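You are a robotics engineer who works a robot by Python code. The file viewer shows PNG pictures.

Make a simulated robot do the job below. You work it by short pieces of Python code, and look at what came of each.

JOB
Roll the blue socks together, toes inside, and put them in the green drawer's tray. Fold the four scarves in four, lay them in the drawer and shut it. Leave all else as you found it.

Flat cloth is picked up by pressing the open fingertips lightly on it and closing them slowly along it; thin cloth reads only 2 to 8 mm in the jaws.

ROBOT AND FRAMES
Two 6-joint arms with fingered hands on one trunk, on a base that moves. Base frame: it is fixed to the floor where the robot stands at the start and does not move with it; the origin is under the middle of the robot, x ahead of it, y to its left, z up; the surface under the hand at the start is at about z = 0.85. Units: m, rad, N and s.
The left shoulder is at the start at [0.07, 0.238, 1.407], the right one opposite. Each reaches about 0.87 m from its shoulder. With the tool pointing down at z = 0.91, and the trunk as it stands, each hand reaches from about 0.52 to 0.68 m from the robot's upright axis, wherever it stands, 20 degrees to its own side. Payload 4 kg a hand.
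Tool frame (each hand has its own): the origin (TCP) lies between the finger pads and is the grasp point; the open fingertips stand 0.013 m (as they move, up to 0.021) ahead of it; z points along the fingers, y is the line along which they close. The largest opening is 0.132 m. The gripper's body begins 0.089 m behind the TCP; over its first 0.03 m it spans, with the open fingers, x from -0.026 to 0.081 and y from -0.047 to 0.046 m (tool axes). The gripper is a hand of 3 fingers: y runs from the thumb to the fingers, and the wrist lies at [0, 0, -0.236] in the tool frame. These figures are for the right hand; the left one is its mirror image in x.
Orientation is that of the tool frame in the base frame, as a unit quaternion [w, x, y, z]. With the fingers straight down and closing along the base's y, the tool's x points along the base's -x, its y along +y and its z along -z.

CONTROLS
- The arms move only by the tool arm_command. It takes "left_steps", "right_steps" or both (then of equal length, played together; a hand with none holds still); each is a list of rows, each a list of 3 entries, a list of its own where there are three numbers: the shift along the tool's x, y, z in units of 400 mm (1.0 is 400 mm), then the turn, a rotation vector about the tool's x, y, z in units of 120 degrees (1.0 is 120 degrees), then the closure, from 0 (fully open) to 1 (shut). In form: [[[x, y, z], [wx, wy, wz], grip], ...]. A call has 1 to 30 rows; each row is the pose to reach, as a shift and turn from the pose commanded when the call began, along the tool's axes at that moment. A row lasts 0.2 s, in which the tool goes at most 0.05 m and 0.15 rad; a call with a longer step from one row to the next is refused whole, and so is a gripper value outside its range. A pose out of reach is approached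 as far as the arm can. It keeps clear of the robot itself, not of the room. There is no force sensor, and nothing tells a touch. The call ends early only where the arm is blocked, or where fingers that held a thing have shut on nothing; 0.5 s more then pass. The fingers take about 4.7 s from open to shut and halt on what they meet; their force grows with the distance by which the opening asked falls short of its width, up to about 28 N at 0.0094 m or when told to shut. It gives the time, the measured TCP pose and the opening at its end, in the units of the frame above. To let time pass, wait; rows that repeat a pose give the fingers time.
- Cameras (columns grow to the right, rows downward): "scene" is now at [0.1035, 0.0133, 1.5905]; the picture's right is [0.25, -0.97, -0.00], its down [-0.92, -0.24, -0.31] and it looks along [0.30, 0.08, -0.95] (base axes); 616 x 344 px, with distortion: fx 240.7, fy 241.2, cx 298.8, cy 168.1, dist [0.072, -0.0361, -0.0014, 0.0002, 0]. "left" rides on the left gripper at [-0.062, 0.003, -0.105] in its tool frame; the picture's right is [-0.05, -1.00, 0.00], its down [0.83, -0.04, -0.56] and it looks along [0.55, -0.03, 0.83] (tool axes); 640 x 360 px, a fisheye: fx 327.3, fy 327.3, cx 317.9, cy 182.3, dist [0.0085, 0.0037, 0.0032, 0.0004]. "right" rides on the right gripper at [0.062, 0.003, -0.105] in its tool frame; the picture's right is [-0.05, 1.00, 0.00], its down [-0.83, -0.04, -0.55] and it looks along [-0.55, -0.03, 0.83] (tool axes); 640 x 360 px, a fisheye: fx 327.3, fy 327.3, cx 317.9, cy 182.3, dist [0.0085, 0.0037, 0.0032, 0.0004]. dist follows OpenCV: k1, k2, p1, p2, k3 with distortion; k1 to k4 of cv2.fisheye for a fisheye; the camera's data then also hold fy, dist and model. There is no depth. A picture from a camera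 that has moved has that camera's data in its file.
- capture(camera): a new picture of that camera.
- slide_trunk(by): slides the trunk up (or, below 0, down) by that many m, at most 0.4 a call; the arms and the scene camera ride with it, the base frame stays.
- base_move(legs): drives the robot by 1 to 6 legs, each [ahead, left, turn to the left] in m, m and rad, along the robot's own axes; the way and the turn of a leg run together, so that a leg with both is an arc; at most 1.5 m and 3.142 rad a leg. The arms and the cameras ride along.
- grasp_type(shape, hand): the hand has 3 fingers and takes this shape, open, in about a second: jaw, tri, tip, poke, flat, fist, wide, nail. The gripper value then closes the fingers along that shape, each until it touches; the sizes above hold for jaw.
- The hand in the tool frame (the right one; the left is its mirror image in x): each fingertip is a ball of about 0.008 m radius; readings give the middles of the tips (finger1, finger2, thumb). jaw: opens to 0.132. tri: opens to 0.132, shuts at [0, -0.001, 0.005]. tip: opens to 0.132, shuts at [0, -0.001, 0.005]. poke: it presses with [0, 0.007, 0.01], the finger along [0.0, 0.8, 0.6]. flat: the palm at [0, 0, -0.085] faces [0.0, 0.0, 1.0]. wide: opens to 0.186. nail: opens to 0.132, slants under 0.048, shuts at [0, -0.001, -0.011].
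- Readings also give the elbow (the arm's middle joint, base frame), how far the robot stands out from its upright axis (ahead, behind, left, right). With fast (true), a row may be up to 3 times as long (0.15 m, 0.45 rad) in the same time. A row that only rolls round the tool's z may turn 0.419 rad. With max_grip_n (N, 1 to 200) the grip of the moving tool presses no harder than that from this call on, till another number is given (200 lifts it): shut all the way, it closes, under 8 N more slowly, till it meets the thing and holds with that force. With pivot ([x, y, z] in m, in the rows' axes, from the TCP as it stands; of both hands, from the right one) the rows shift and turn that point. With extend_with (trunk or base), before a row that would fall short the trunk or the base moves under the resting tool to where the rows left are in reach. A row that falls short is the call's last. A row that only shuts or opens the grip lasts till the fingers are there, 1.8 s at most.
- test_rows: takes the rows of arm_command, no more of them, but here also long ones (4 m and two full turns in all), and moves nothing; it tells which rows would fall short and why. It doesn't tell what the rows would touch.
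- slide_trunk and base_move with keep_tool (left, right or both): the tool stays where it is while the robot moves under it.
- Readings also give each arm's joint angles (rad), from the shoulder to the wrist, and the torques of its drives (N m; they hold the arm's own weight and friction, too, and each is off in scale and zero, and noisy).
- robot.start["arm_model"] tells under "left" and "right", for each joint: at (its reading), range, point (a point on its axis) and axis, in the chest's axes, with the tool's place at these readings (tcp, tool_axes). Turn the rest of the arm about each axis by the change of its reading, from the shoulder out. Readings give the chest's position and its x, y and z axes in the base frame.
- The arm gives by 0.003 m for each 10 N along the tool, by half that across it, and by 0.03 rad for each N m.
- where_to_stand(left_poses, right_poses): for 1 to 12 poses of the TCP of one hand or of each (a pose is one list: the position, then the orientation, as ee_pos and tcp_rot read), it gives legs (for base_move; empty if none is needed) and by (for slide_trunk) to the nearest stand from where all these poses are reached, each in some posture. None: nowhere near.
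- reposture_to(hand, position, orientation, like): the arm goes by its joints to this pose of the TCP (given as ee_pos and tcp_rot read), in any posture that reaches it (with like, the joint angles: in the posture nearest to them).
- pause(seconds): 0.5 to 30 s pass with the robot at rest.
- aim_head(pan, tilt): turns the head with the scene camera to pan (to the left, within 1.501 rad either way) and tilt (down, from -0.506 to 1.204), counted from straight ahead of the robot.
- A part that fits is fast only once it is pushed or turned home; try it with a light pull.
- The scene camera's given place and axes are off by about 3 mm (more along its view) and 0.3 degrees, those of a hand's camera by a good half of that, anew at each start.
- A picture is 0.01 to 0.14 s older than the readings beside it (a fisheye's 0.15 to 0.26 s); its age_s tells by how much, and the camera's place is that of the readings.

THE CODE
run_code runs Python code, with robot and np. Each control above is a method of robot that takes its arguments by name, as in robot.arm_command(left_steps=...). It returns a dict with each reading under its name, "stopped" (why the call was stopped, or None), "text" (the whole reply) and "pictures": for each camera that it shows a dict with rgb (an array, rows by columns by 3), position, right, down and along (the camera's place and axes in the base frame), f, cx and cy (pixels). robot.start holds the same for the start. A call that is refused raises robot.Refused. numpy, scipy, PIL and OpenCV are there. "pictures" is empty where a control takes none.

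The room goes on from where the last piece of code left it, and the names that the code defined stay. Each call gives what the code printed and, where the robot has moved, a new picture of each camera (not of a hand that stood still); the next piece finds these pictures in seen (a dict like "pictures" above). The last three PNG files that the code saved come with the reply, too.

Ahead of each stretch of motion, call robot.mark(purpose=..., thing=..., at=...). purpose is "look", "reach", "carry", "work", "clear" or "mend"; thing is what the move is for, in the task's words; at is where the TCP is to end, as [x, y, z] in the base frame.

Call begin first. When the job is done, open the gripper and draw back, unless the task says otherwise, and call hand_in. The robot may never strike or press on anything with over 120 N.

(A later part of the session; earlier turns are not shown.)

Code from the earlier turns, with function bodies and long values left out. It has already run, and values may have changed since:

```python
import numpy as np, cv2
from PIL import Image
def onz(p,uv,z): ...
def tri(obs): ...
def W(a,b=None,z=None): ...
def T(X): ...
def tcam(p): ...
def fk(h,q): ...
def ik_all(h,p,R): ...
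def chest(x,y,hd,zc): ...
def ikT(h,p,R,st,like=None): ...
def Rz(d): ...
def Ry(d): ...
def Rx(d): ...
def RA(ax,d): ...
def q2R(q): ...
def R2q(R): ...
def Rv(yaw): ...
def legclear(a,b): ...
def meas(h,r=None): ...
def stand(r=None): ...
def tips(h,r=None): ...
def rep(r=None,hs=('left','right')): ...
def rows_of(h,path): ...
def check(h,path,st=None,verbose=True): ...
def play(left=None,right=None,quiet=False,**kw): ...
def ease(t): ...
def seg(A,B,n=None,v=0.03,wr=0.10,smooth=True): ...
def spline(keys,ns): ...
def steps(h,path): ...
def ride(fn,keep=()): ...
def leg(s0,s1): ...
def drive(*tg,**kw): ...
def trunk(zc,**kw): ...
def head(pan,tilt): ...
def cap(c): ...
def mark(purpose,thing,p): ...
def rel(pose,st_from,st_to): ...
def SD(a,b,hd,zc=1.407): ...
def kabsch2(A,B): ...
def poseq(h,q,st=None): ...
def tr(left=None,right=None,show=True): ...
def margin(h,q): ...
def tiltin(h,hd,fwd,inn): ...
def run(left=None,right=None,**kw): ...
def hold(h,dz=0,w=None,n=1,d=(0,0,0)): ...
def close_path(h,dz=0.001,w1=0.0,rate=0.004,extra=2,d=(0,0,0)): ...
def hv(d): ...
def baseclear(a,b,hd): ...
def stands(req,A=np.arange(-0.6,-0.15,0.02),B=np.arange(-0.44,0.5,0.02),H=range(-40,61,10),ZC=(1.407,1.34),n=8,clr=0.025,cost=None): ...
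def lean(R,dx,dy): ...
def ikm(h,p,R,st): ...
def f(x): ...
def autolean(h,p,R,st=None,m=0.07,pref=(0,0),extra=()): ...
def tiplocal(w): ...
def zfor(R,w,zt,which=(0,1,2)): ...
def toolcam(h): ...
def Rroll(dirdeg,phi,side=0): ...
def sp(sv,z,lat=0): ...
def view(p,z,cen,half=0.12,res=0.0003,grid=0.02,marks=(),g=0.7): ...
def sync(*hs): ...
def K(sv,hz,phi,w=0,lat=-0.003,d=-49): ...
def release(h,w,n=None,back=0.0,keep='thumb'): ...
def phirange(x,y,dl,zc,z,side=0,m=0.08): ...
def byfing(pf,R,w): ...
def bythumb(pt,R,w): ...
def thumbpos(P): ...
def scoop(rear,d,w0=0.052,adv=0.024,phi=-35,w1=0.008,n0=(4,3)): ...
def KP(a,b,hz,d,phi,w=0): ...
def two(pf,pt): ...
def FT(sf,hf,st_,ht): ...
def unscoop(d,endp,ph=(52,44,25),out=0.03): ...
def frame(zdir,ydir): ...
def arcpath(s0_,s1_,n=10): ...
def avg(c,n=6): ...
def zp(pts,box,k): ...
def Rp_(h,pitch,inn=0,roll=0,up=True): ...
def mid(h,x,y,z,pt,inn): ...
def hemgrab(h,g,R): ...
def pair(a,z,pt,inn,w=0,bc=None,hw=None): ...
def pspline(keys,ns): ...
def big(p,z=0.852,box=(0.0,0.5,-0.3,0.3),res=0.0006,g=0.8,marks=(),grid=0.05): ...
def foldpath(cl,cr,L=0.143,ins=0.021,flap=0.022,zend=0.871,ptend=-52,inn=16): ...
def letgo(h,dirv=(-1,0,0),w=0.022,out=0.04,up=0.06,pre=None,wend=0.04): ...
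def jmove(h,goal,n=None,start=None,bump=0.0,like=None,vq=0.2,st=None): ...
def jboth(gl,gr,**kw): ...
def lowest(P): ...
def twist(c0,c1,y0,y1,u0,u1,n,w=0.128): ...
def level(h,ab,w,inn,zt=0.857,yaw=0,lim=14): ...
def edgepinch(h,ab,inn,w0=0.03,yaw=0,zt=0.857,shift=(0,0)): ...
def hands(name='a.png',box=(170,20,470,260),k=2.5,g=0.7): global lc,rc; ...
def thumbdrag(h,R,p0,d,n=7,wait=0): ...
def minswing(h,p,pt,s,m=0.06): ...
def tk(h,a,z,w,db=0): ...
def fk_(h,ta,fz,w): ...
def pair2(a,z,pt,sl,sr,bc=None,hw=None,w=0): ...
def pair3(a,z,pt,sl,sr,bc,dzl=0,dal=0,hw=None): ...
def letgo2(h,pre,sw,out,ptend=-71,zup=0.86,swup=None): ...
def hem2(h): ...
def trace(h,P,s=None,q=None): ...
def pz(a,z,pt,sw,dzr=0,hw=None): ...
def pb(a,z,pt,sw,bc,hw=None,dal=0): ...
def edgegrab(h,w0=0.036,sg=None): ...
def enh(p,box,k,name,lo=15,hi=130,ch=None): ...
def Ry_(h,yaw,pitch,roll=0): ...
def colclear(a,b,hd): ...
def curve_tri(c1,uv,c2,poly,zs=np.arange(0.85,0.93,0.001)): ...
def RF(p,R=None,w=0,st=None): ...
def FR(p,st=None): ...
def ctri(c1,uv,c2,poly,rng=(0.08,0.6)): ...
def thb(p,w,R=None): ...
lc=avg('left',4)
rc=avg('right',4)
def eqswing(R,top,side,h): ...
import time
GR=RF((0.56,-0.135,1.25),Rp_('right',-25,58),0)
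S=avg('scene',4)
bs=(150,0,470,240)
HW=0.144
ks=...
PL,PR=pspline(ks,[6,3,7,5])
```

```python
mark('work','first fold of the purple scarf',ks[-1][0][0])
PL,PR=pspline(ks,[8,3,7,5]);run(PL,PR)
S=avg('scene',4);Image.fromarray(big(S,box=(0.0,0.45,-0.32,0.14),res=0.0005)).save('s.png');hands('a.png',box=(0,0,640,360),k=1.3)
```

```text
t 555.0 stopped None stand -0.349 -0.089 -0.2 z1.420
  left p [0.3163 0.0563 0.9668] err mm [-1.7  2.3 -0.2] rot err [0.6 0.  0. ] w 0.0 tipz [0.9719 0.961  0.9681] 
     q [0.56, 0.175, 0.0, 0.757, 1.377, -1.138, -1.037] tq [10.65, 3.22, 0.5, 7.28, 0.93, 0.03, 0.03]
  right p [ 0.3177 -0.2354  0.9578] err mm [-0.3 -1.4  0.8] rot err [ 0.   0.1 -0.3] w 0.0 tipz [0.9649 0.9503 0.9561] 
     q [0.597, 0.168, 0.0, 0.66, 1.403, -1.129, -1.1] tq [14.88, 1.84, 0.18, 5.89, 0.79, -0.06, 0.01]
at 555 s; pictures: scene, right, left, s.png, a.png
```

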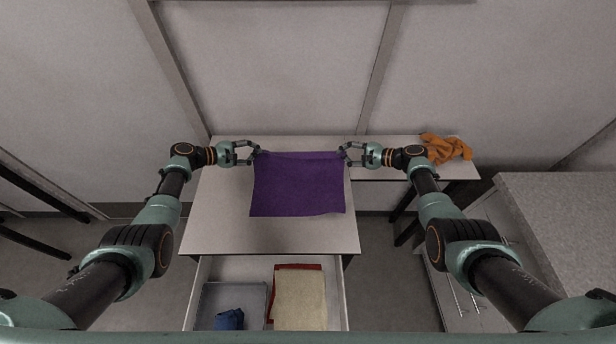

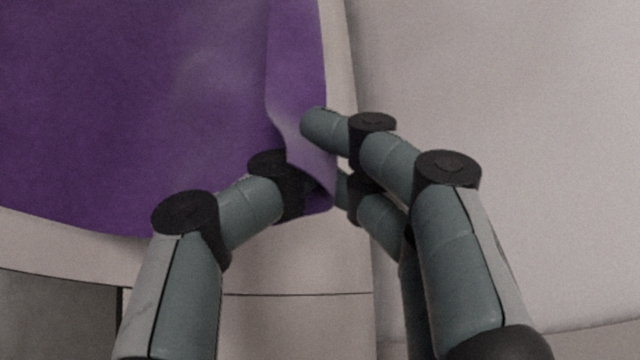

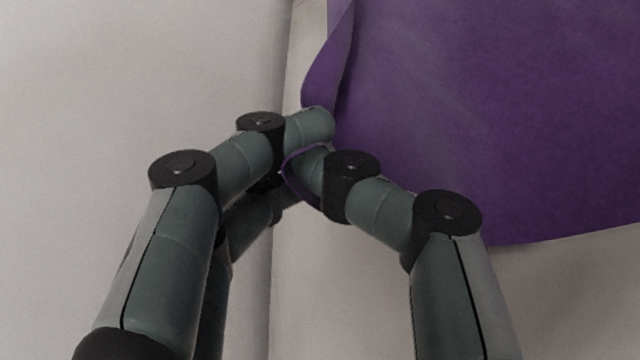

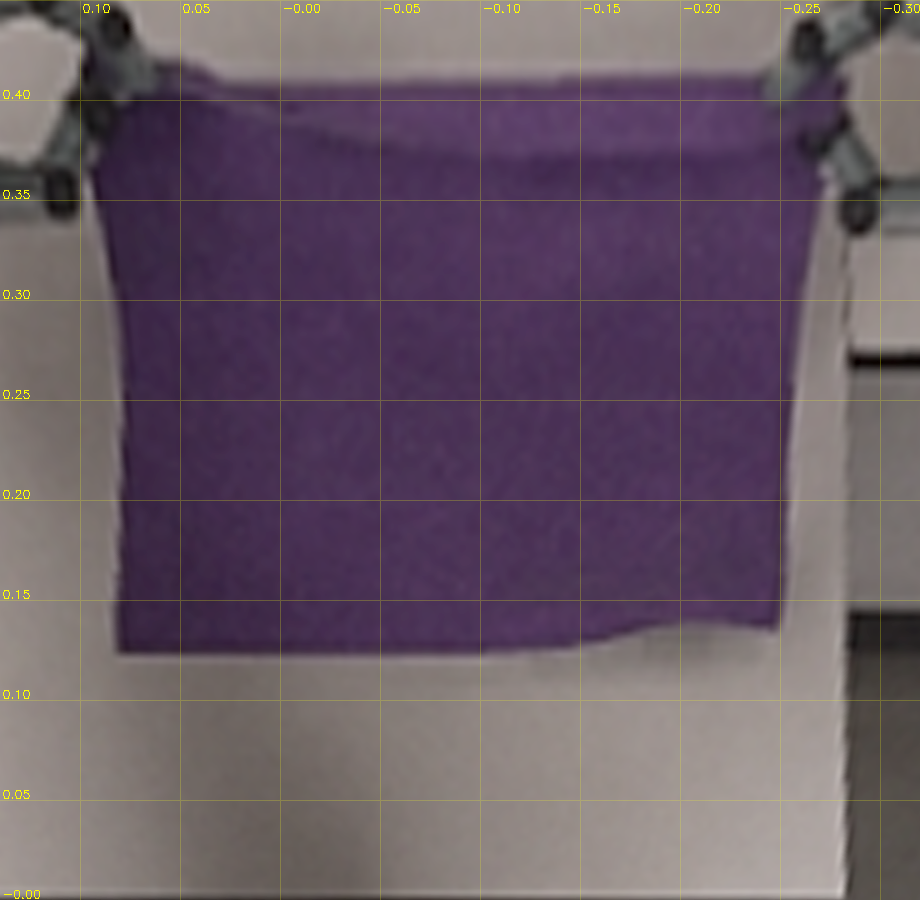

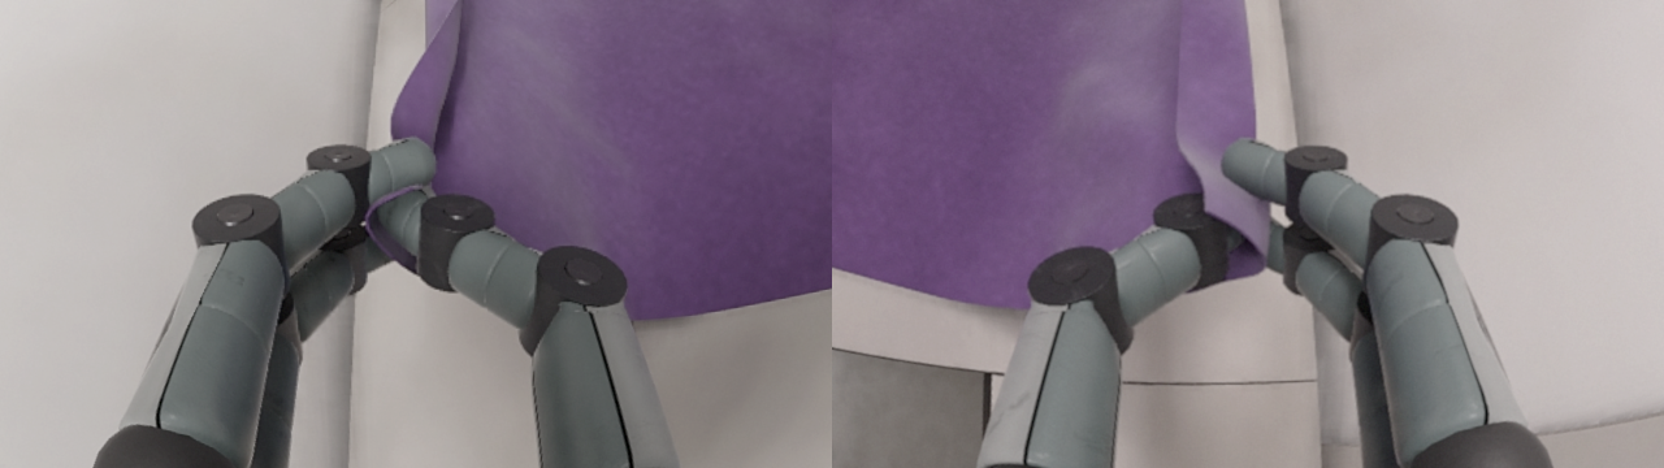

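```python
def pq(al,ar,z,pt,sw,dzr=0,hw=None,bc=None):
    L,R=pair(al,z,pt,sw,hw=hw,bc=bc);return L,(R[0]+[ar-al,0,dzr],R[1],0)
BC=-0.088
ks=[pq(0.287,0.289,0.968,-43,54,-0.008),pq(0.225,0.231,0.946,-45,54,-0.005),pq(0.182,0.192,0.908,-49,53,-0.002),pq(0.165,0.177,0.882,-53,52)]
PL,PR=pspline(ks,[3,4,4,3]);trace('left',PL);trace('right',PR);print(lowest(PL),lowest(PR));run(PL,PR)
S=avg('scene',4);Image.fromarray(big(S,box=(0.05,0.38,-0.32,0.14),res=0.0004)).save('s.png');hands('a.png',box=(0,0,640,360),k=1.3)
```

```text
left 0.48/3 0.57/3 0.65/3 0.72/3 0.74/1 0.76/1 0.77/1 0.77/1 0.77/1 0.77/1 0.77/1 0.76/1 0.75/1 0.75/1
right 0.41/3 0.50/3 0.58/3 0.66/3 0.72/1 0.72/1 0.73/1 0.74/1 0.74/1 0.74/1 0.73/1 0.73/1 0.72/1 0.72/1
0.867 0.867
t 558.2 stopped None stand -0.350 -0.089 -0.2 z1.420
  left p [0.163  0.0581 0.8827] err mm [-2.   2.1  0.7] rot err [ 0.5 -0.1  0.1] w 0.0 tipz [0.888  0.8747 0.8835] 
     q [0.082, 0.211, 0.0, 1.223, 1.326, -1.122, -0.822] tq [5.4, 4.22, 0.52, 7.25, 0.78, 0.04, 0.05]
  right p [ 0.1758 -0.2324  0.8836] err mm [-1.2 -0.4  1.6] rot err [ 0.3 -0.  -0.2] w 0.0 tipz [0.8908 0.8744 0.8818] 
     q [0.136, 0.194, 0.0, 1.157, 1.328, -1.133, -0.838] tq [9.46, 2.04, 0.05, 5.8, 0.83, 0.06, 0.01]
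at 558 s; pictures: scene, right, left, s.png, a.png
```

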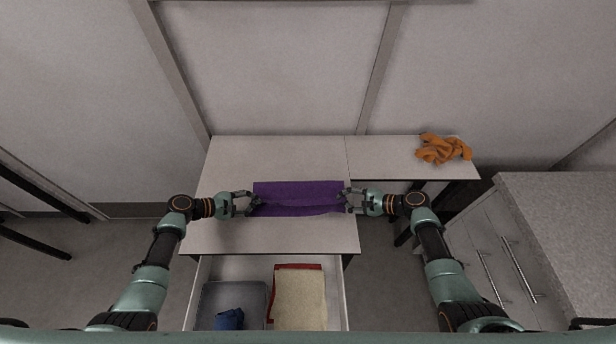

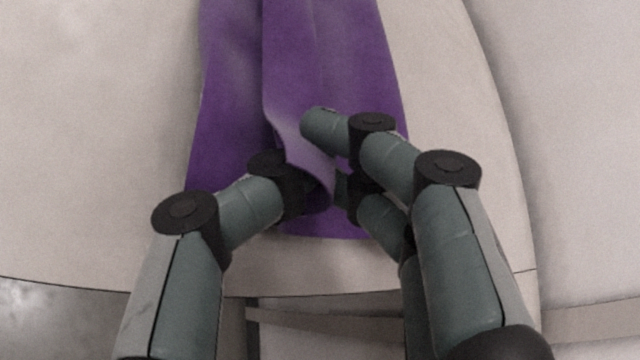

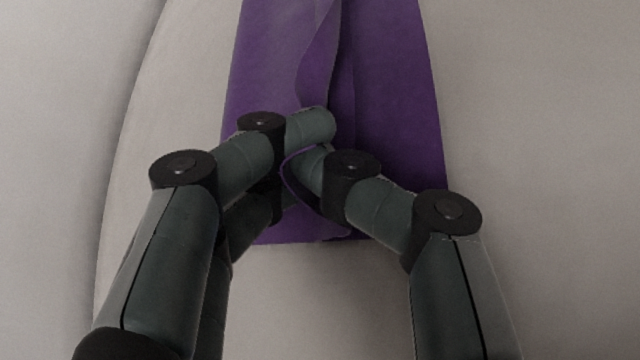

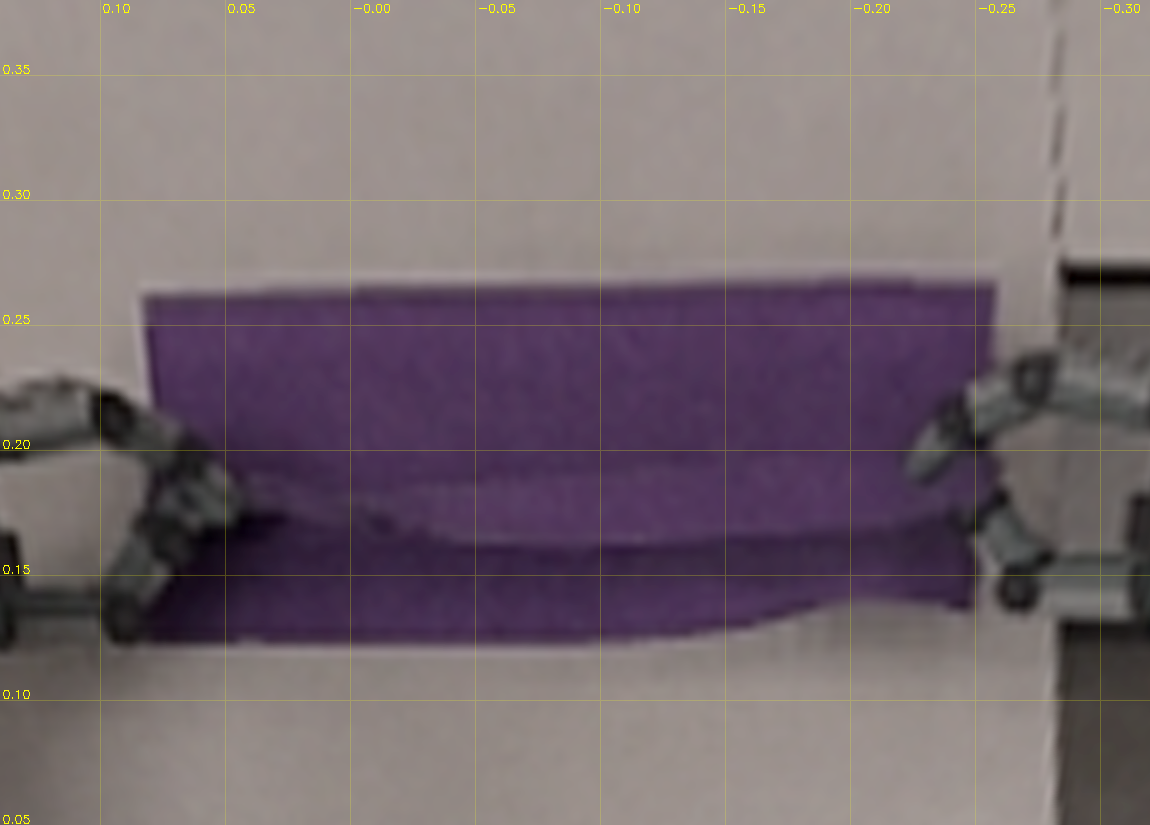

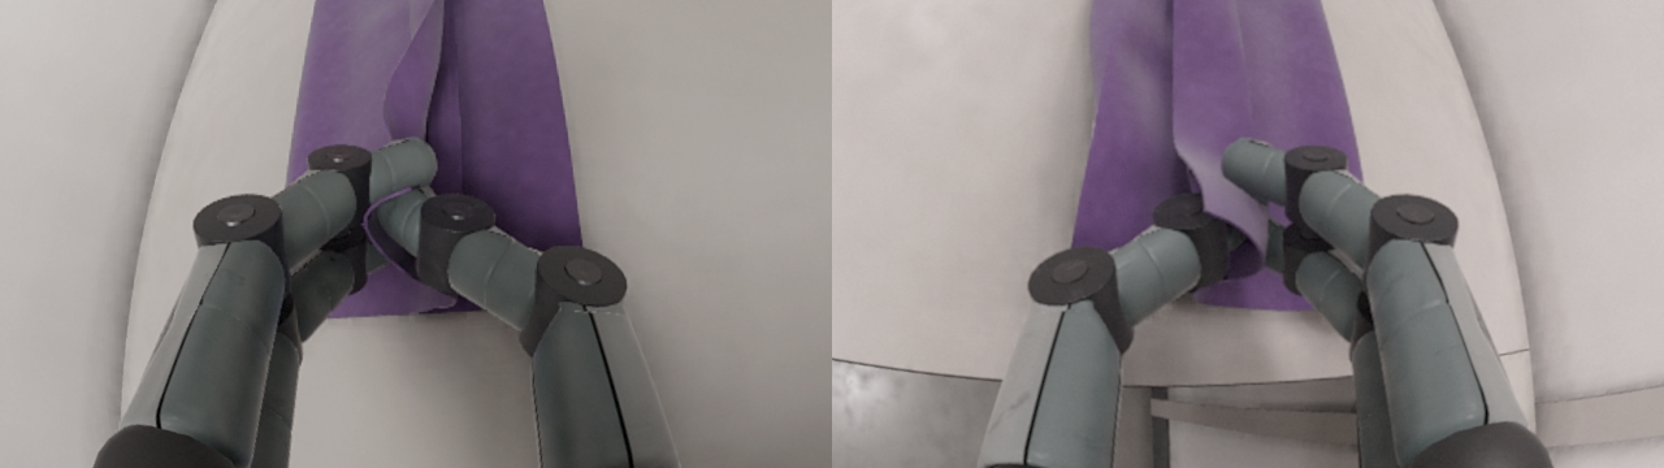

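```python
enh(lc,(220,100,480,280),5,'l.png',20,150);enh(rc,(160,100,440,280),5,'r.png',20,150)
for uv,z in [((252,243),0.856),((352,234),0.86),((355,130),0.86),((443,190),0.852)]: print(uv,np.round(onz(lc,[uv],z)[0],3))
for uv,z in [((400,238),0.856),((280,232),0.86),((190,190),0.852)]: print(uv,np.round(onz(rc,[uv],z)[0],3))
print(lc['position'],rc['position'])
for zc in (1.42,1.36):
  s=(-0.35,-0.089,0,zc)
  for sw in (35,45,54):
    print(zc,sw,['%.2f/%d'%ikT('right',*pair(a,z,pt,sw)[1][:2],s)[1:] for a,z,pt in [(0.33,0.94,-35),(0.35,0.93,-35),(0.37,0.92,-35),(0.35,0.93,-25),(0.35,0.93,-45)]])
```

```text
(252, 243) [0.224 0.082 0.856]
(352, 234) [0.162 0.081 0.86 ]
(355, 130) [0.16  0.035 0.86 ]
(443, 190) [0.125 0.066 0.852]
(400, 238) [ 0.25  -0.253  0.856]
(280, 232) [ 0.173 -0.255  0.86 ]
(190, 190) [ 0.136 -0.24   0.852]
[0.0973 0.1018 0.9761] [ 0.1103 -0.2778  0.9761]
1.42 35 ['0.52/1', '0.53/3', '0.25/3', '0.46/3', '0.51/3']
1.42 45 ['0.45/3', '0.09/3', '-9.00/-1', '-9.00/-1', '0.04/3']
1.42 54 ['-9.00/-1', '-9.00/-1', '-9.00/-1', '-9.00/-1', '-9.00/-1']
1.36 35 ['0.53/1', '0.55/1', '0.59/1', '0.53/1', '0.59/1']
1.36 45 ['0.69/1', '0.59/3', '0.35/3', '0.56/3', '0.55/3']
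1.36 54 ['0.50/3', '0.19/3', '-9.00/-1', '0.14/3', '0.13/3']
at 558 s; pictures: l.png, r.png
```

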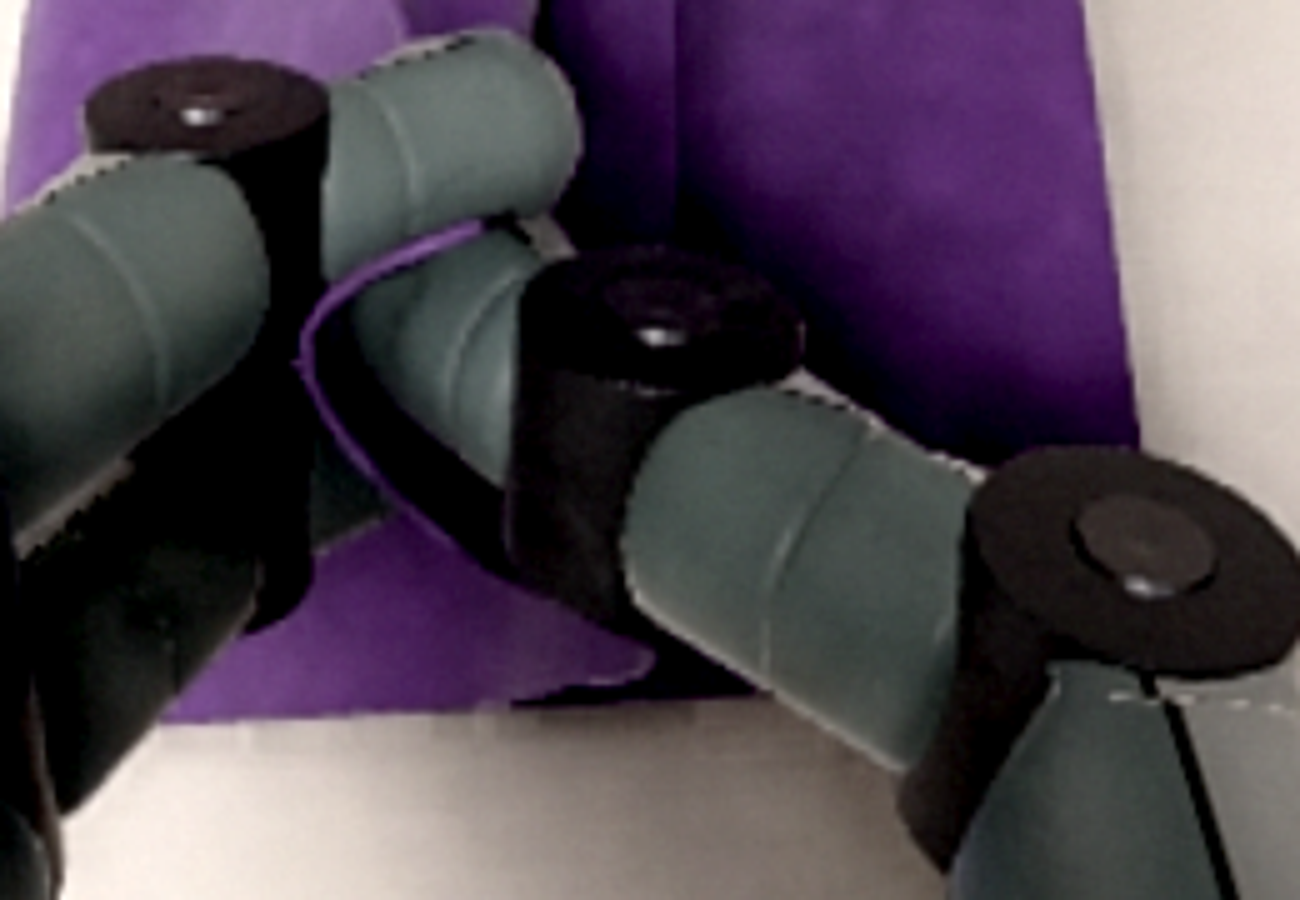

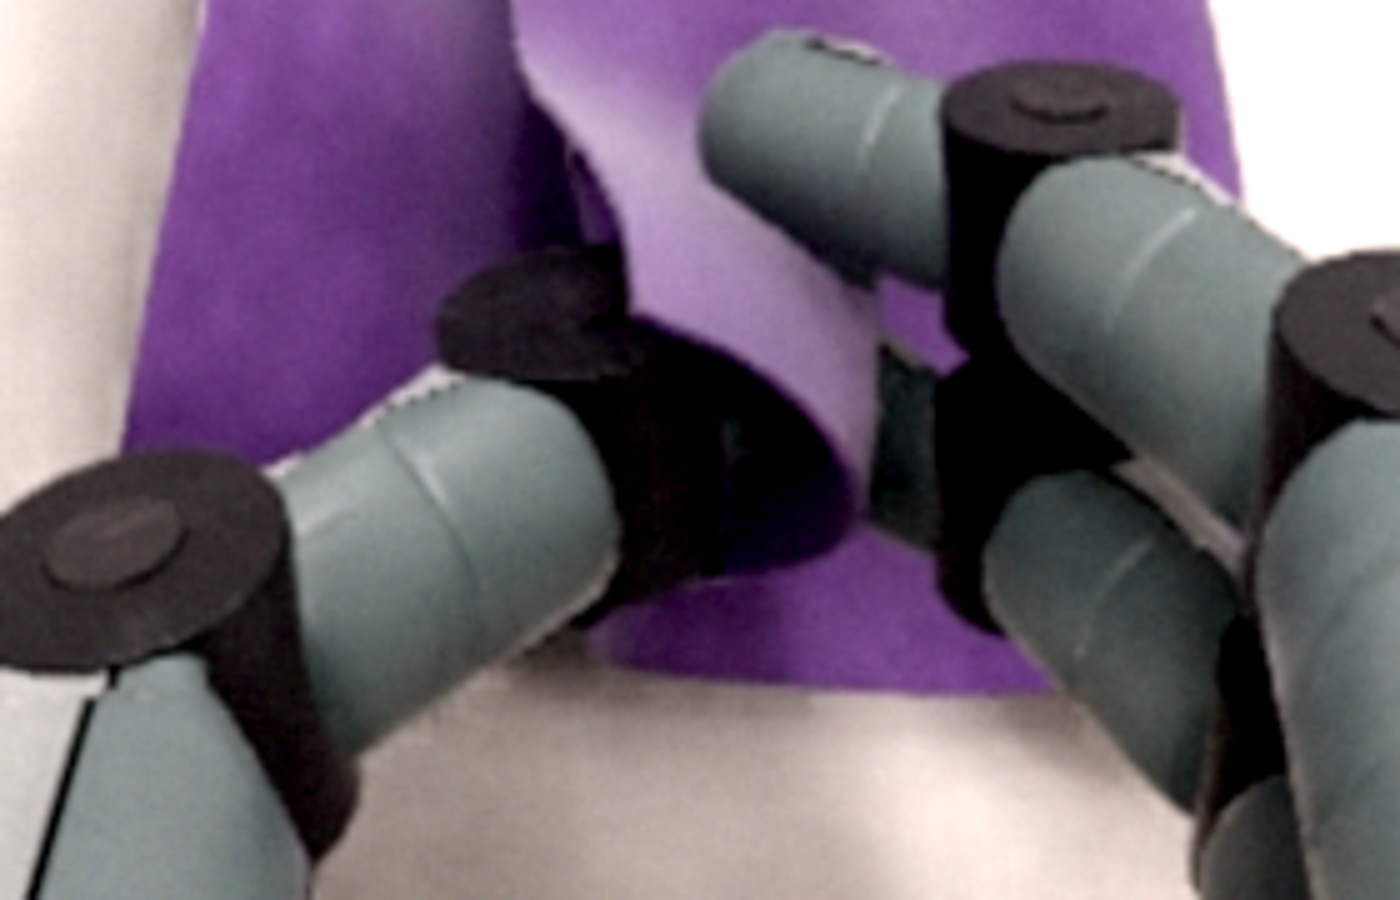

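```python
mark('mend','first fold of the purple scarf',(0.35,-0.232,0.937))
ks=[pq(0.225,0.232,0.955,-34,50,-0.004),pq(0.30,0.303,0.966,-24,45,-0.007),pq(0.352,0.352,0.938,-22,39,-0.005)]
PL,PR=pspline(ks,[5,4,4]);trace('left',PL);trace('right',PR);print(lowest(PL),lowest(PR));run(PL,PR)
S=avg('scene',4);Image.fromarray(big(S,box=(0.05,0.48,-0.32,0.14),res=0.0005)).save('s.png');hands('a.png',box=(0,0,640,360),k=1.3)
```

```text
left 0.76/1 0.77/1 0.77/1 0.76/1 0.75/1 0.72/1 0.69/1 0.67/1 0.64/1 0.62/1 0.60/3 0.49/3 0.35/3
right 0.73/1 0.73/1 0.74/1 0.73/1 0.72/1 0.69/1 0.66/1 0.64/1 0.61/1 0.61/1 0.54/3 0.43/3 0.29/3
0.887 0.887
t 561.5 stopped None stand -0.349 -0.089 -0.2 z1.420
  left p [0.3503 0.0586 0.9379] err mm [-1.7  2.6 -0.1] rot err [ 0.3 -0.1  0.2] w 0.0 tipz [0.9403 0.9372 0.9398] 
     q [0.478, 0.103, 0.0, 0.719, 1.627, -0.75, -1.56] tq [9.49, 3.33, 0.55, 7.4, 0.57, 0.39, 0.01]
  right p [ 0.3512 -0.2326  0.9337] err mm [-0.8 -0.6  0.7] rot err [ 0.2  0.1 -0.3] w 0.0 tipz [0.9377 0.9308 0.9322] 
     q [0.504, 0.089, 0.0, 0.661, 1.653, -0.75, -1.6] tq [14.29, 2.33, 0.24, 6.48, 0.59, 0.31, 0.01]
at 562 s; pictures: scene, right, left, s.png, a.png
```

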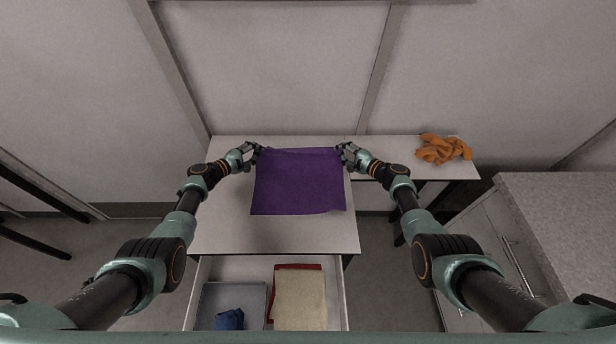

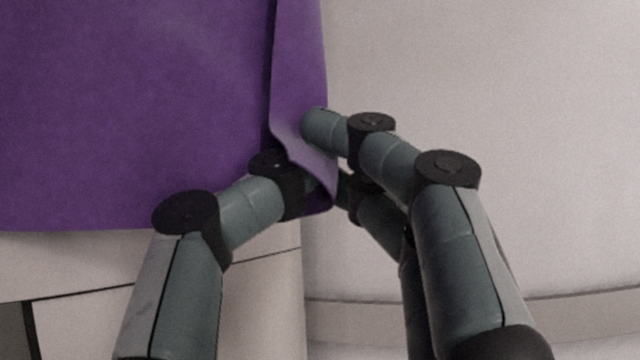

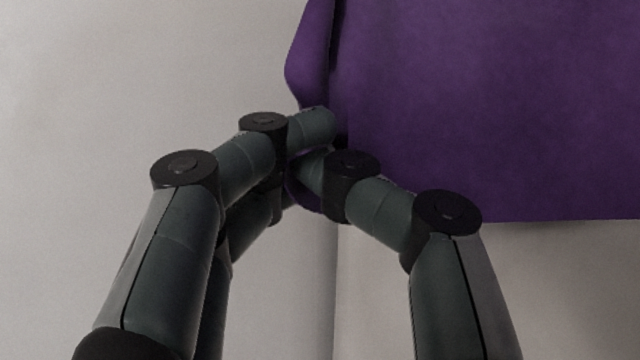

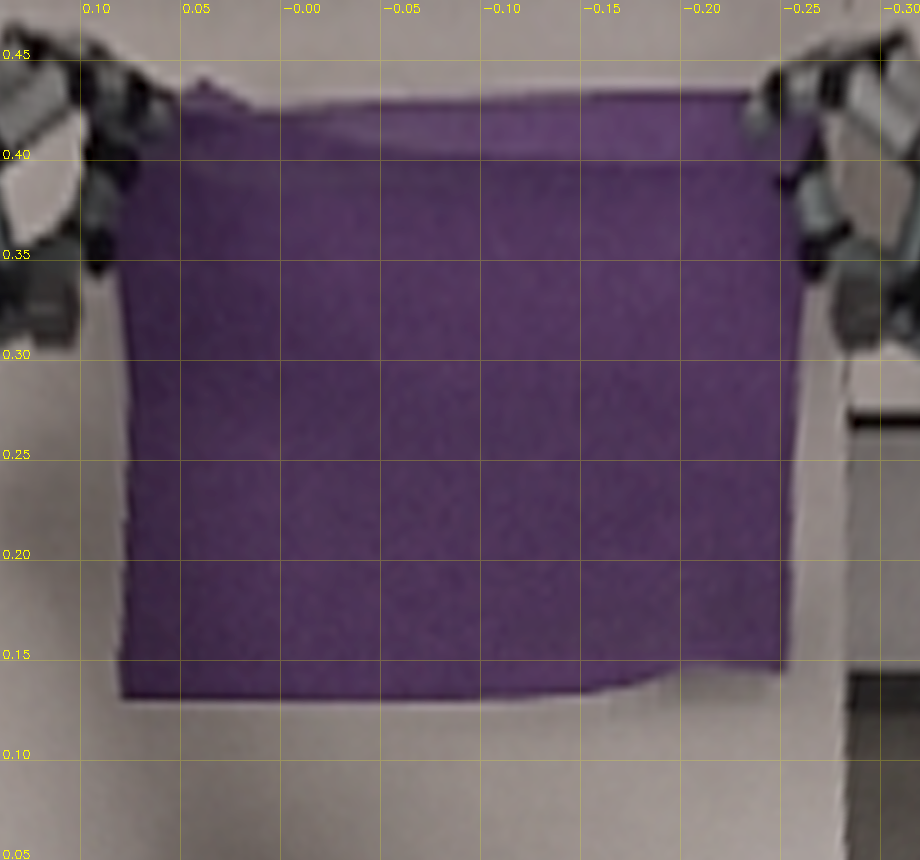

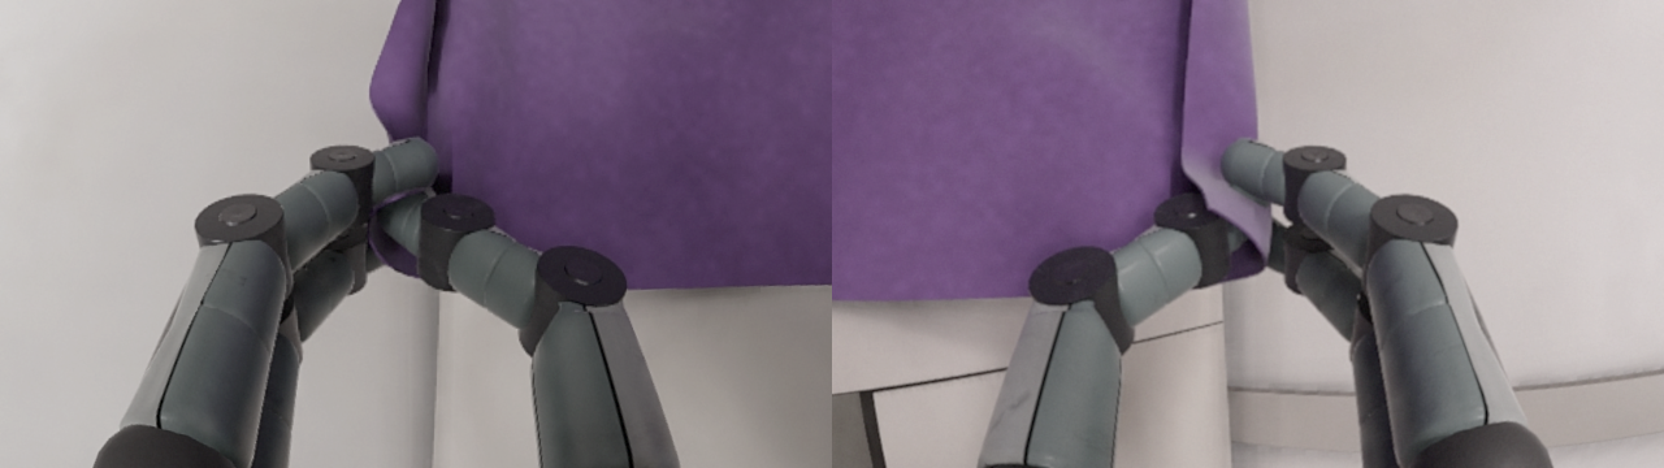

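```python
mark('work','first fold of the purple scarf',(0.178,-0.232,0.885))
ks=[pq(0.328,0.330,0.955,-17,42,-0.007),pq(0.295,0.299,0.977,-14,45,-0.009),pq(0.236,0.246,0.962,-17,48,-0.008),pq(0.194,0.208,0.922,-28,50,-0.005),pq(0.174,0.190,0.888,-42,50,-0.001)]
PL,PR=pspline(ks,[3,3,4,4,3]);trace('left',PL);trace('right',PR);print(lowest(PL),lowest(PR));run(PL,PR)
S=avg('scene',4);Image.fromarray(big(S,box=(0.05,0.38,-0.32,0.14),res=0.0004)).save('s.png');hands('a.png',box=(0,0,640,360),k=1.3)
```

```text
left 0.42/3 0.47/3 0.53/3 0.61/1 0.62/1 0.64/1 0.66/1 0.67/1 0.69/1 0.71/1 0.72/1 0.73/1 0.73/1 0.74/1 0.74/1 0.73/1 0.73/1
right 0.35/3 0.40/3 0.46/3 0.54/3 0.60/1 0.61/1 0.63/1 0.64/1 0.66/1 0.67/1 0.68/1 0.69/1 0.69/1 0.70/1 0.70/1 0.70/1 0.70/1
0.872 0.871
t 565.6 stopped None stand -0.350 -0.089 -0.2 z1.420
  left p [0.1727 0.0582 0.8888] err mm [-1.3  2.2  0.8] rot err [0.4 0.1 0.4] w 0.0 tipz [0.8952 0.8831 0.8901] 
     q [0.037, 0.202, 0.0, 1.251, 1.415, -1.005, -1.021] tq [4.96, 3.51, 0.64, 7.26, 0.73, 0.0, 0.1]
  right p [ 0.1891 -0.2326  0.8881] err mm [-0.9 -0.6  1.1] rot err [ 0.   0.  -0.2] w 0.0 tipz [0.8954 0.8807 0.8863] 
     q [0.101, 0.183, 0.0, 1.173, 1.41, -1.016, -1.047] tq [9.33, 2.0, 0.19, 6.03, 0.72, -0.04, 0.07]
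at 566 s; pictures: scene, right, left, s.png, a.png
```

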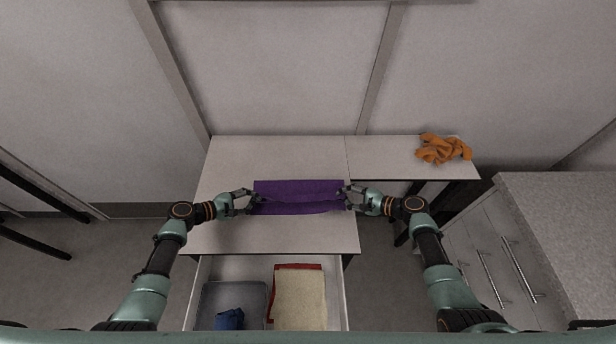

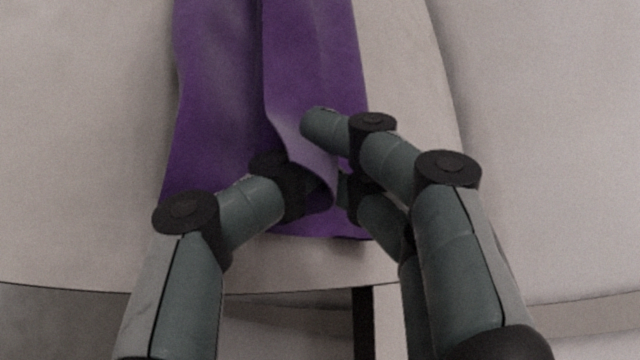

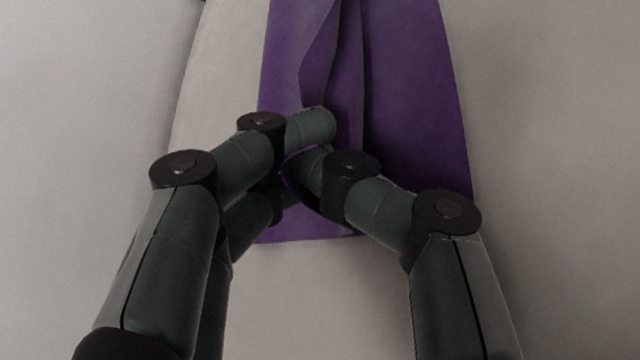

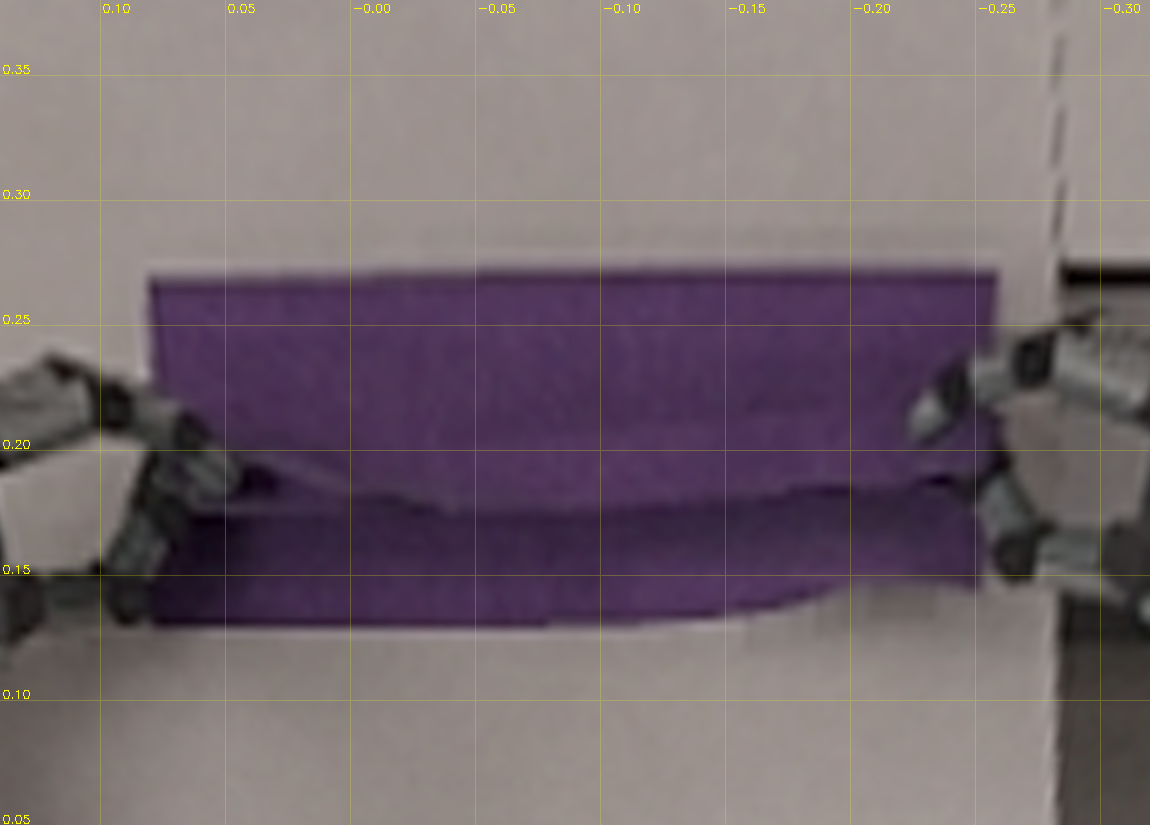

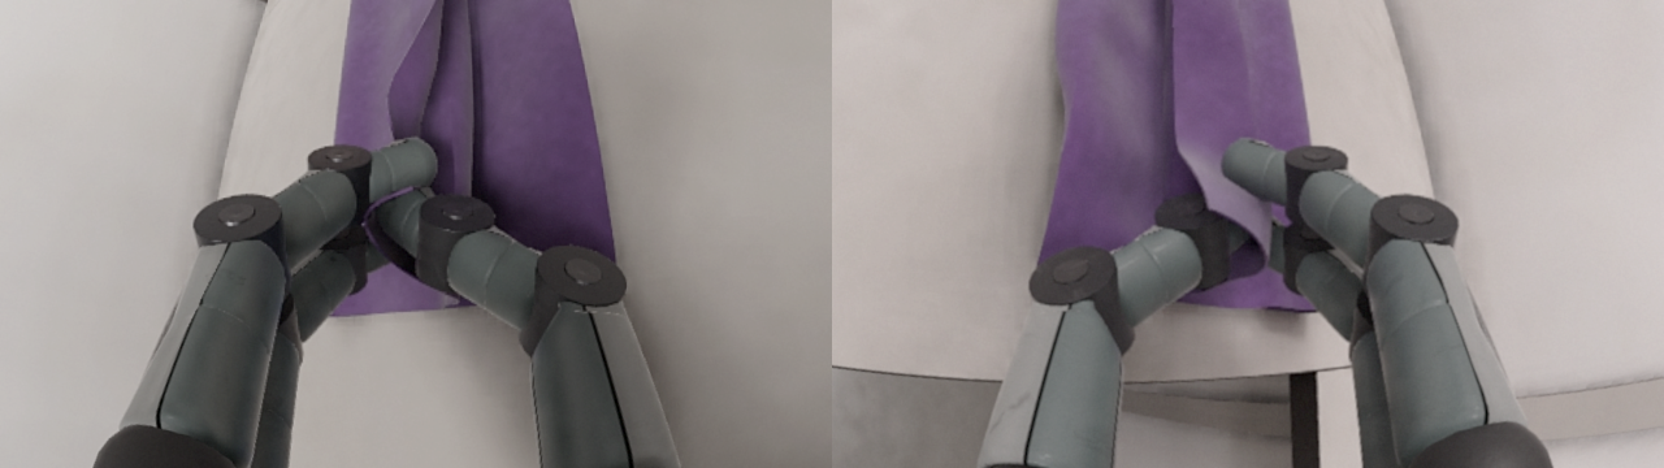

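```python
mark('mend','first fold of the purple scarf',(0.21,-0.232,0.878))
ks=[pq(0.25,0.258,0.945,-30,46,-0.005),pq(0.346,0.348,0.951,-22,40,-0.010),
    pq(0.306,0.316,0.943,-22,44,-0.011),pq(0.264,0.280,0.912,-30,46,-0.010),pq(0.230,0.252,0.884,-42,46,-0.004),pq(0.195,0.213,0.877,-47,46,0.0)]
PL,PR=pspline(ks,[4,5,4,3,3,3]);trace('left',PL);trace('right',PR);print(lowest(PL),lowest(PR));run(PL,PR)
S=avg('scene',4);Image.fromarray(big(S,box=(0.05,0.38,-0.32,0.14),res=0.0004)).save('s.png');hands('a.png',box=(0,0,640,360),k=1.3)
```

```text
left 0.73/1 0.72/1 0.70/1 0.68/1 0.65/1 0.62/1 0.61/3 0.51/3 0.48/3 0.48/3 0.51/3 0.56/3 0.60/3 0.62/1 0.63/1 0.64/1 0.64/1 0.64/1 0.65/1 0.65/1 0.66/1 0.67/1
right 0.69/1 0.68/1 0.67/1 0.65/1 0.62/1 0.60/1 0.52/3 0.41/3 0.37/3 0.36/3 0.38/3 0.42/3 0.44/3 0.48/3 0.49/3 0.50/3 0.53/3 0.55/3 0.59/3 0.62/1 0.63/1 0.64/1
0.862 0.862
t 570.8 stopped None stand -0.350 -0.089 -0.2 z1.420
  left p [0.1928 0.0586 0.8774] err mm [-2.2  2.6  0.4] rot err [0.4 0.1 0.3] w 0.0 tipz [0.8818 0.8708 0.8784] 
     q [0.098, 0.175, 0.0, 1.211, 1.271, -0.988, -0.88] tq [6.23, 3.89, 0.5, 6.63, 0.82, 0.18, 0.01]
  right p [ 0.2123 -0.2325  0.8787] err mm [-0.7 -0.5  1.7] rot err [ 0.3 -0.  -0.4] w 0.0 tipz [0.8856 0.8715 0.8776] 
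     q [0.171, 0.154, 0.0, 1.121, 1.271, -0.993, -0.906] tq [10.09, 2.06, 0.05, 6.0, 0.75, 0.15, 0.01]
at 571 s; pictures: scene, right, left, s.png, a.png
```

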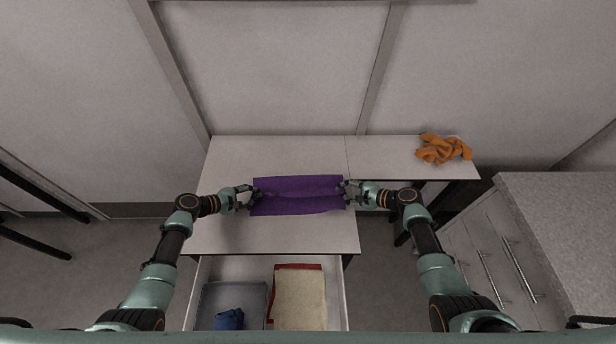

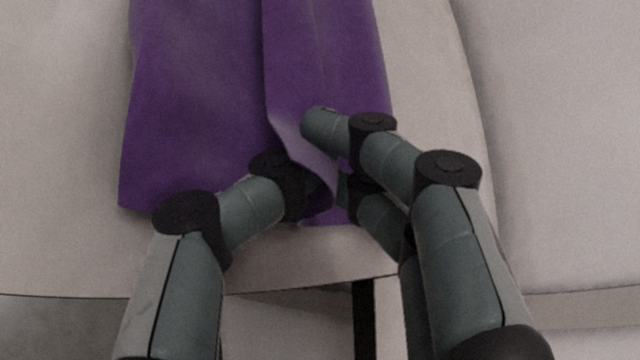

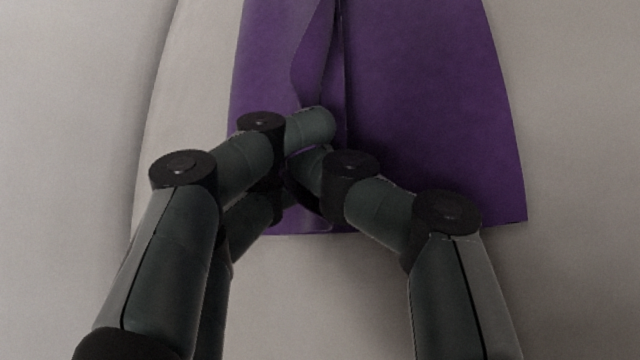

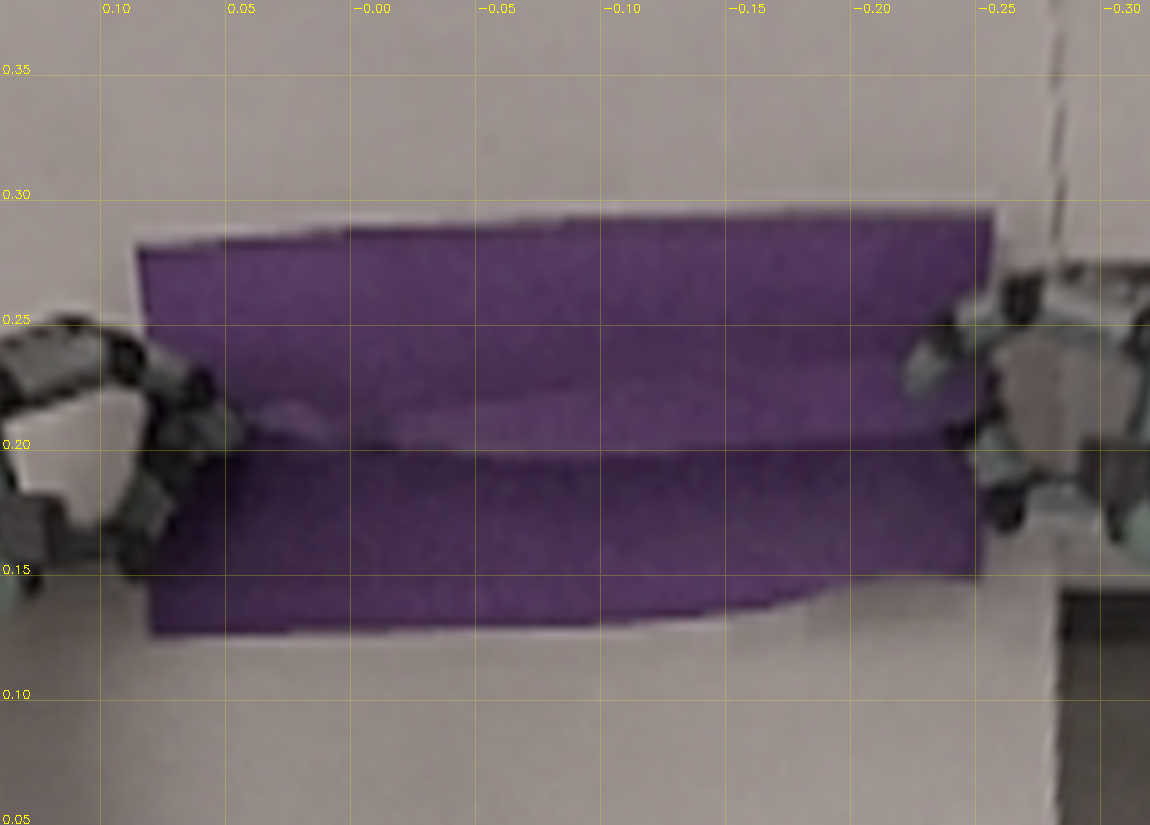

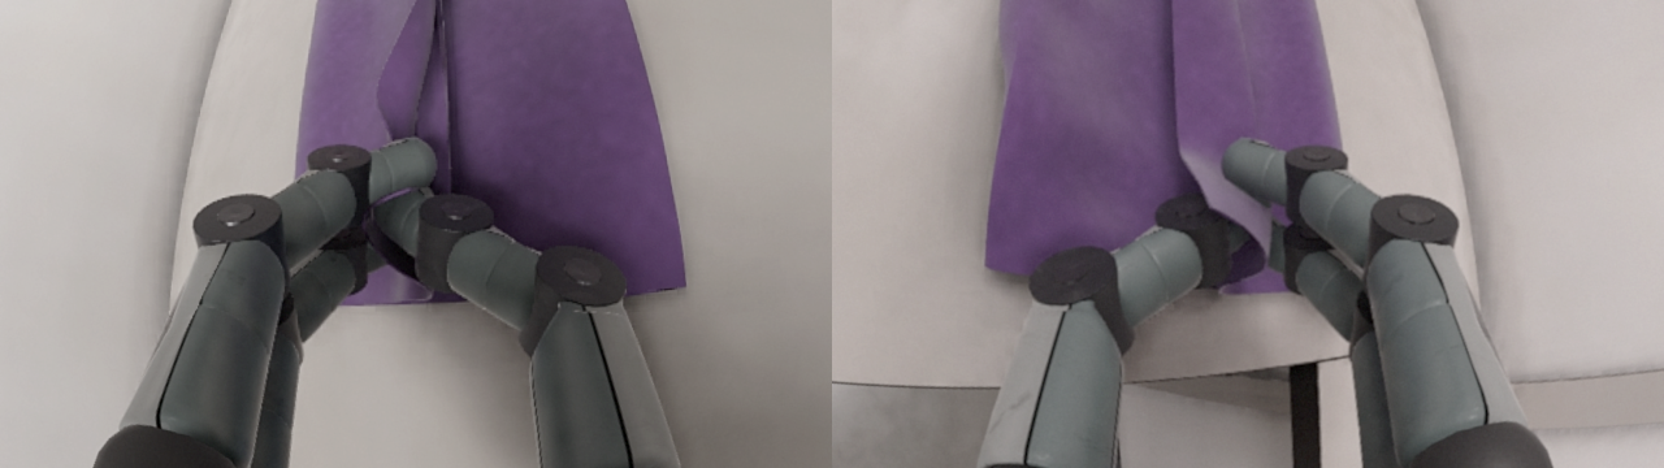

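```python
for ro in (48,-48): print(ro,np.round(Rp_('left',-58,44,ro)[:,1],2),np.round(Rp_('right',-58,44,ro)[:,1],2))
ro=48 if Rp_('left',-58,44,48)[2,1]>0.6 else -48
def pr_(al,ar,z,pt,sw,ro,hw=None,bc=None):
    bc=BC if bc is None else bc;hw=HW if hw is None else hw
    return (np.array([al,bc+hw,z]),Rp_('left',pt,sw,ro),0),(np.array([ar,bc-hw,z]),Rp_('right',pt,sw,ro),0)
ks=[pr_(0.186,0.205,0.876,-55,45,ro*0.75),pr_(0.168,0.188,0.8745,-58,44,ro)]
PL,PR=pspline(ks,[5,3]);trace('left',PL);trace('right',PR);print(lowest(PL),lowest(PR),steps('left',PL))
def knuck(P):
    K=np.array([[x,-0.047,-0.05] for x in(-0.012,0.012)]+[[x,-0.030,-0.018] for x in(-0.012,0.012)]+[[x,y,-0.1] for x in(-0.02,0.02) for y in(-0.046,0.046)]+[[x,0.047,-0.05] for x in(-0.026,0.026)])
    return np.round(np.min([(p+K@R.T)[:,2] for p,R,w in P],0),3)
print(knuck(PL),knuck(PR))
```

```text
48 [ 0.29 -0.53  0.79] [0.29 0.53 0.79]
-48 [ 0.84  0.53 -0.08] [ 0.84 -0.53 -0.08]
left 0.67/1 0.67/1 0.67/1 0.67/1 0.67/1 0.67/1 0.67/1 0.67/1
right 0.64/1 0.64/1 0.64/1 0.64/1 0.63/1 0.63/1 0.63/1 0.64/1
0.858 0.858 (np.float64(0.0074), np.float64(0.108))
[0.868 0.863 0.862 0.859 0.899 0.971 0.887 0.953 0.942 0.925] [0.863 0.868 0.859 0.862 0.887 0.953 0.899 0.971 0.925 0.942]
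at 571 s; pictures: none, as the robot has not moved
```

```python
mark('work','first fold of the purple scarf',ks[-1][1][0])
run(PL,PR)
S=avg('scene',4);Image.fromarray(big(S,box=(0.05,0.38,-0.32,0.14),res=0.0004)).save('s.png');hands('a.png',box=(0,0,640,360),k=1.3)
```

```text
t 573.0 stopped None stand -0.351 -0.089 -0.2 z1.420
  left p [0.1654 0.0579 0.8749] err mm [-2.6  1.9  0.4] rot err [0.1 0.4 0.4] w 0.0 tipz [0.8723 0.875  0.8763] 
     q [0.058, 0.175, 0.0, 1.328, 1.093, -1.093, -1.417] tq [5.95, 4.35, 0.48, 6.96, 0.6, 0.34, -0.06]
  right p [ 0.1862 -0.2325  0.877 ] err mm [-1.8 -0.5  2.5] rot err [ 0.2  0.3 -0.4] w 0.0 tipz [0.8757 0.876  0.8767] 
     q [0.131, 0.154, 0.0, 1.25, 1.082, -1.1, -1.433] tq [10.06, 2.08, 0.34, 6.34, 0.58, 0.55, -0.03]
at 580 s; pictures: scene, right, left, s.png, a.png
```

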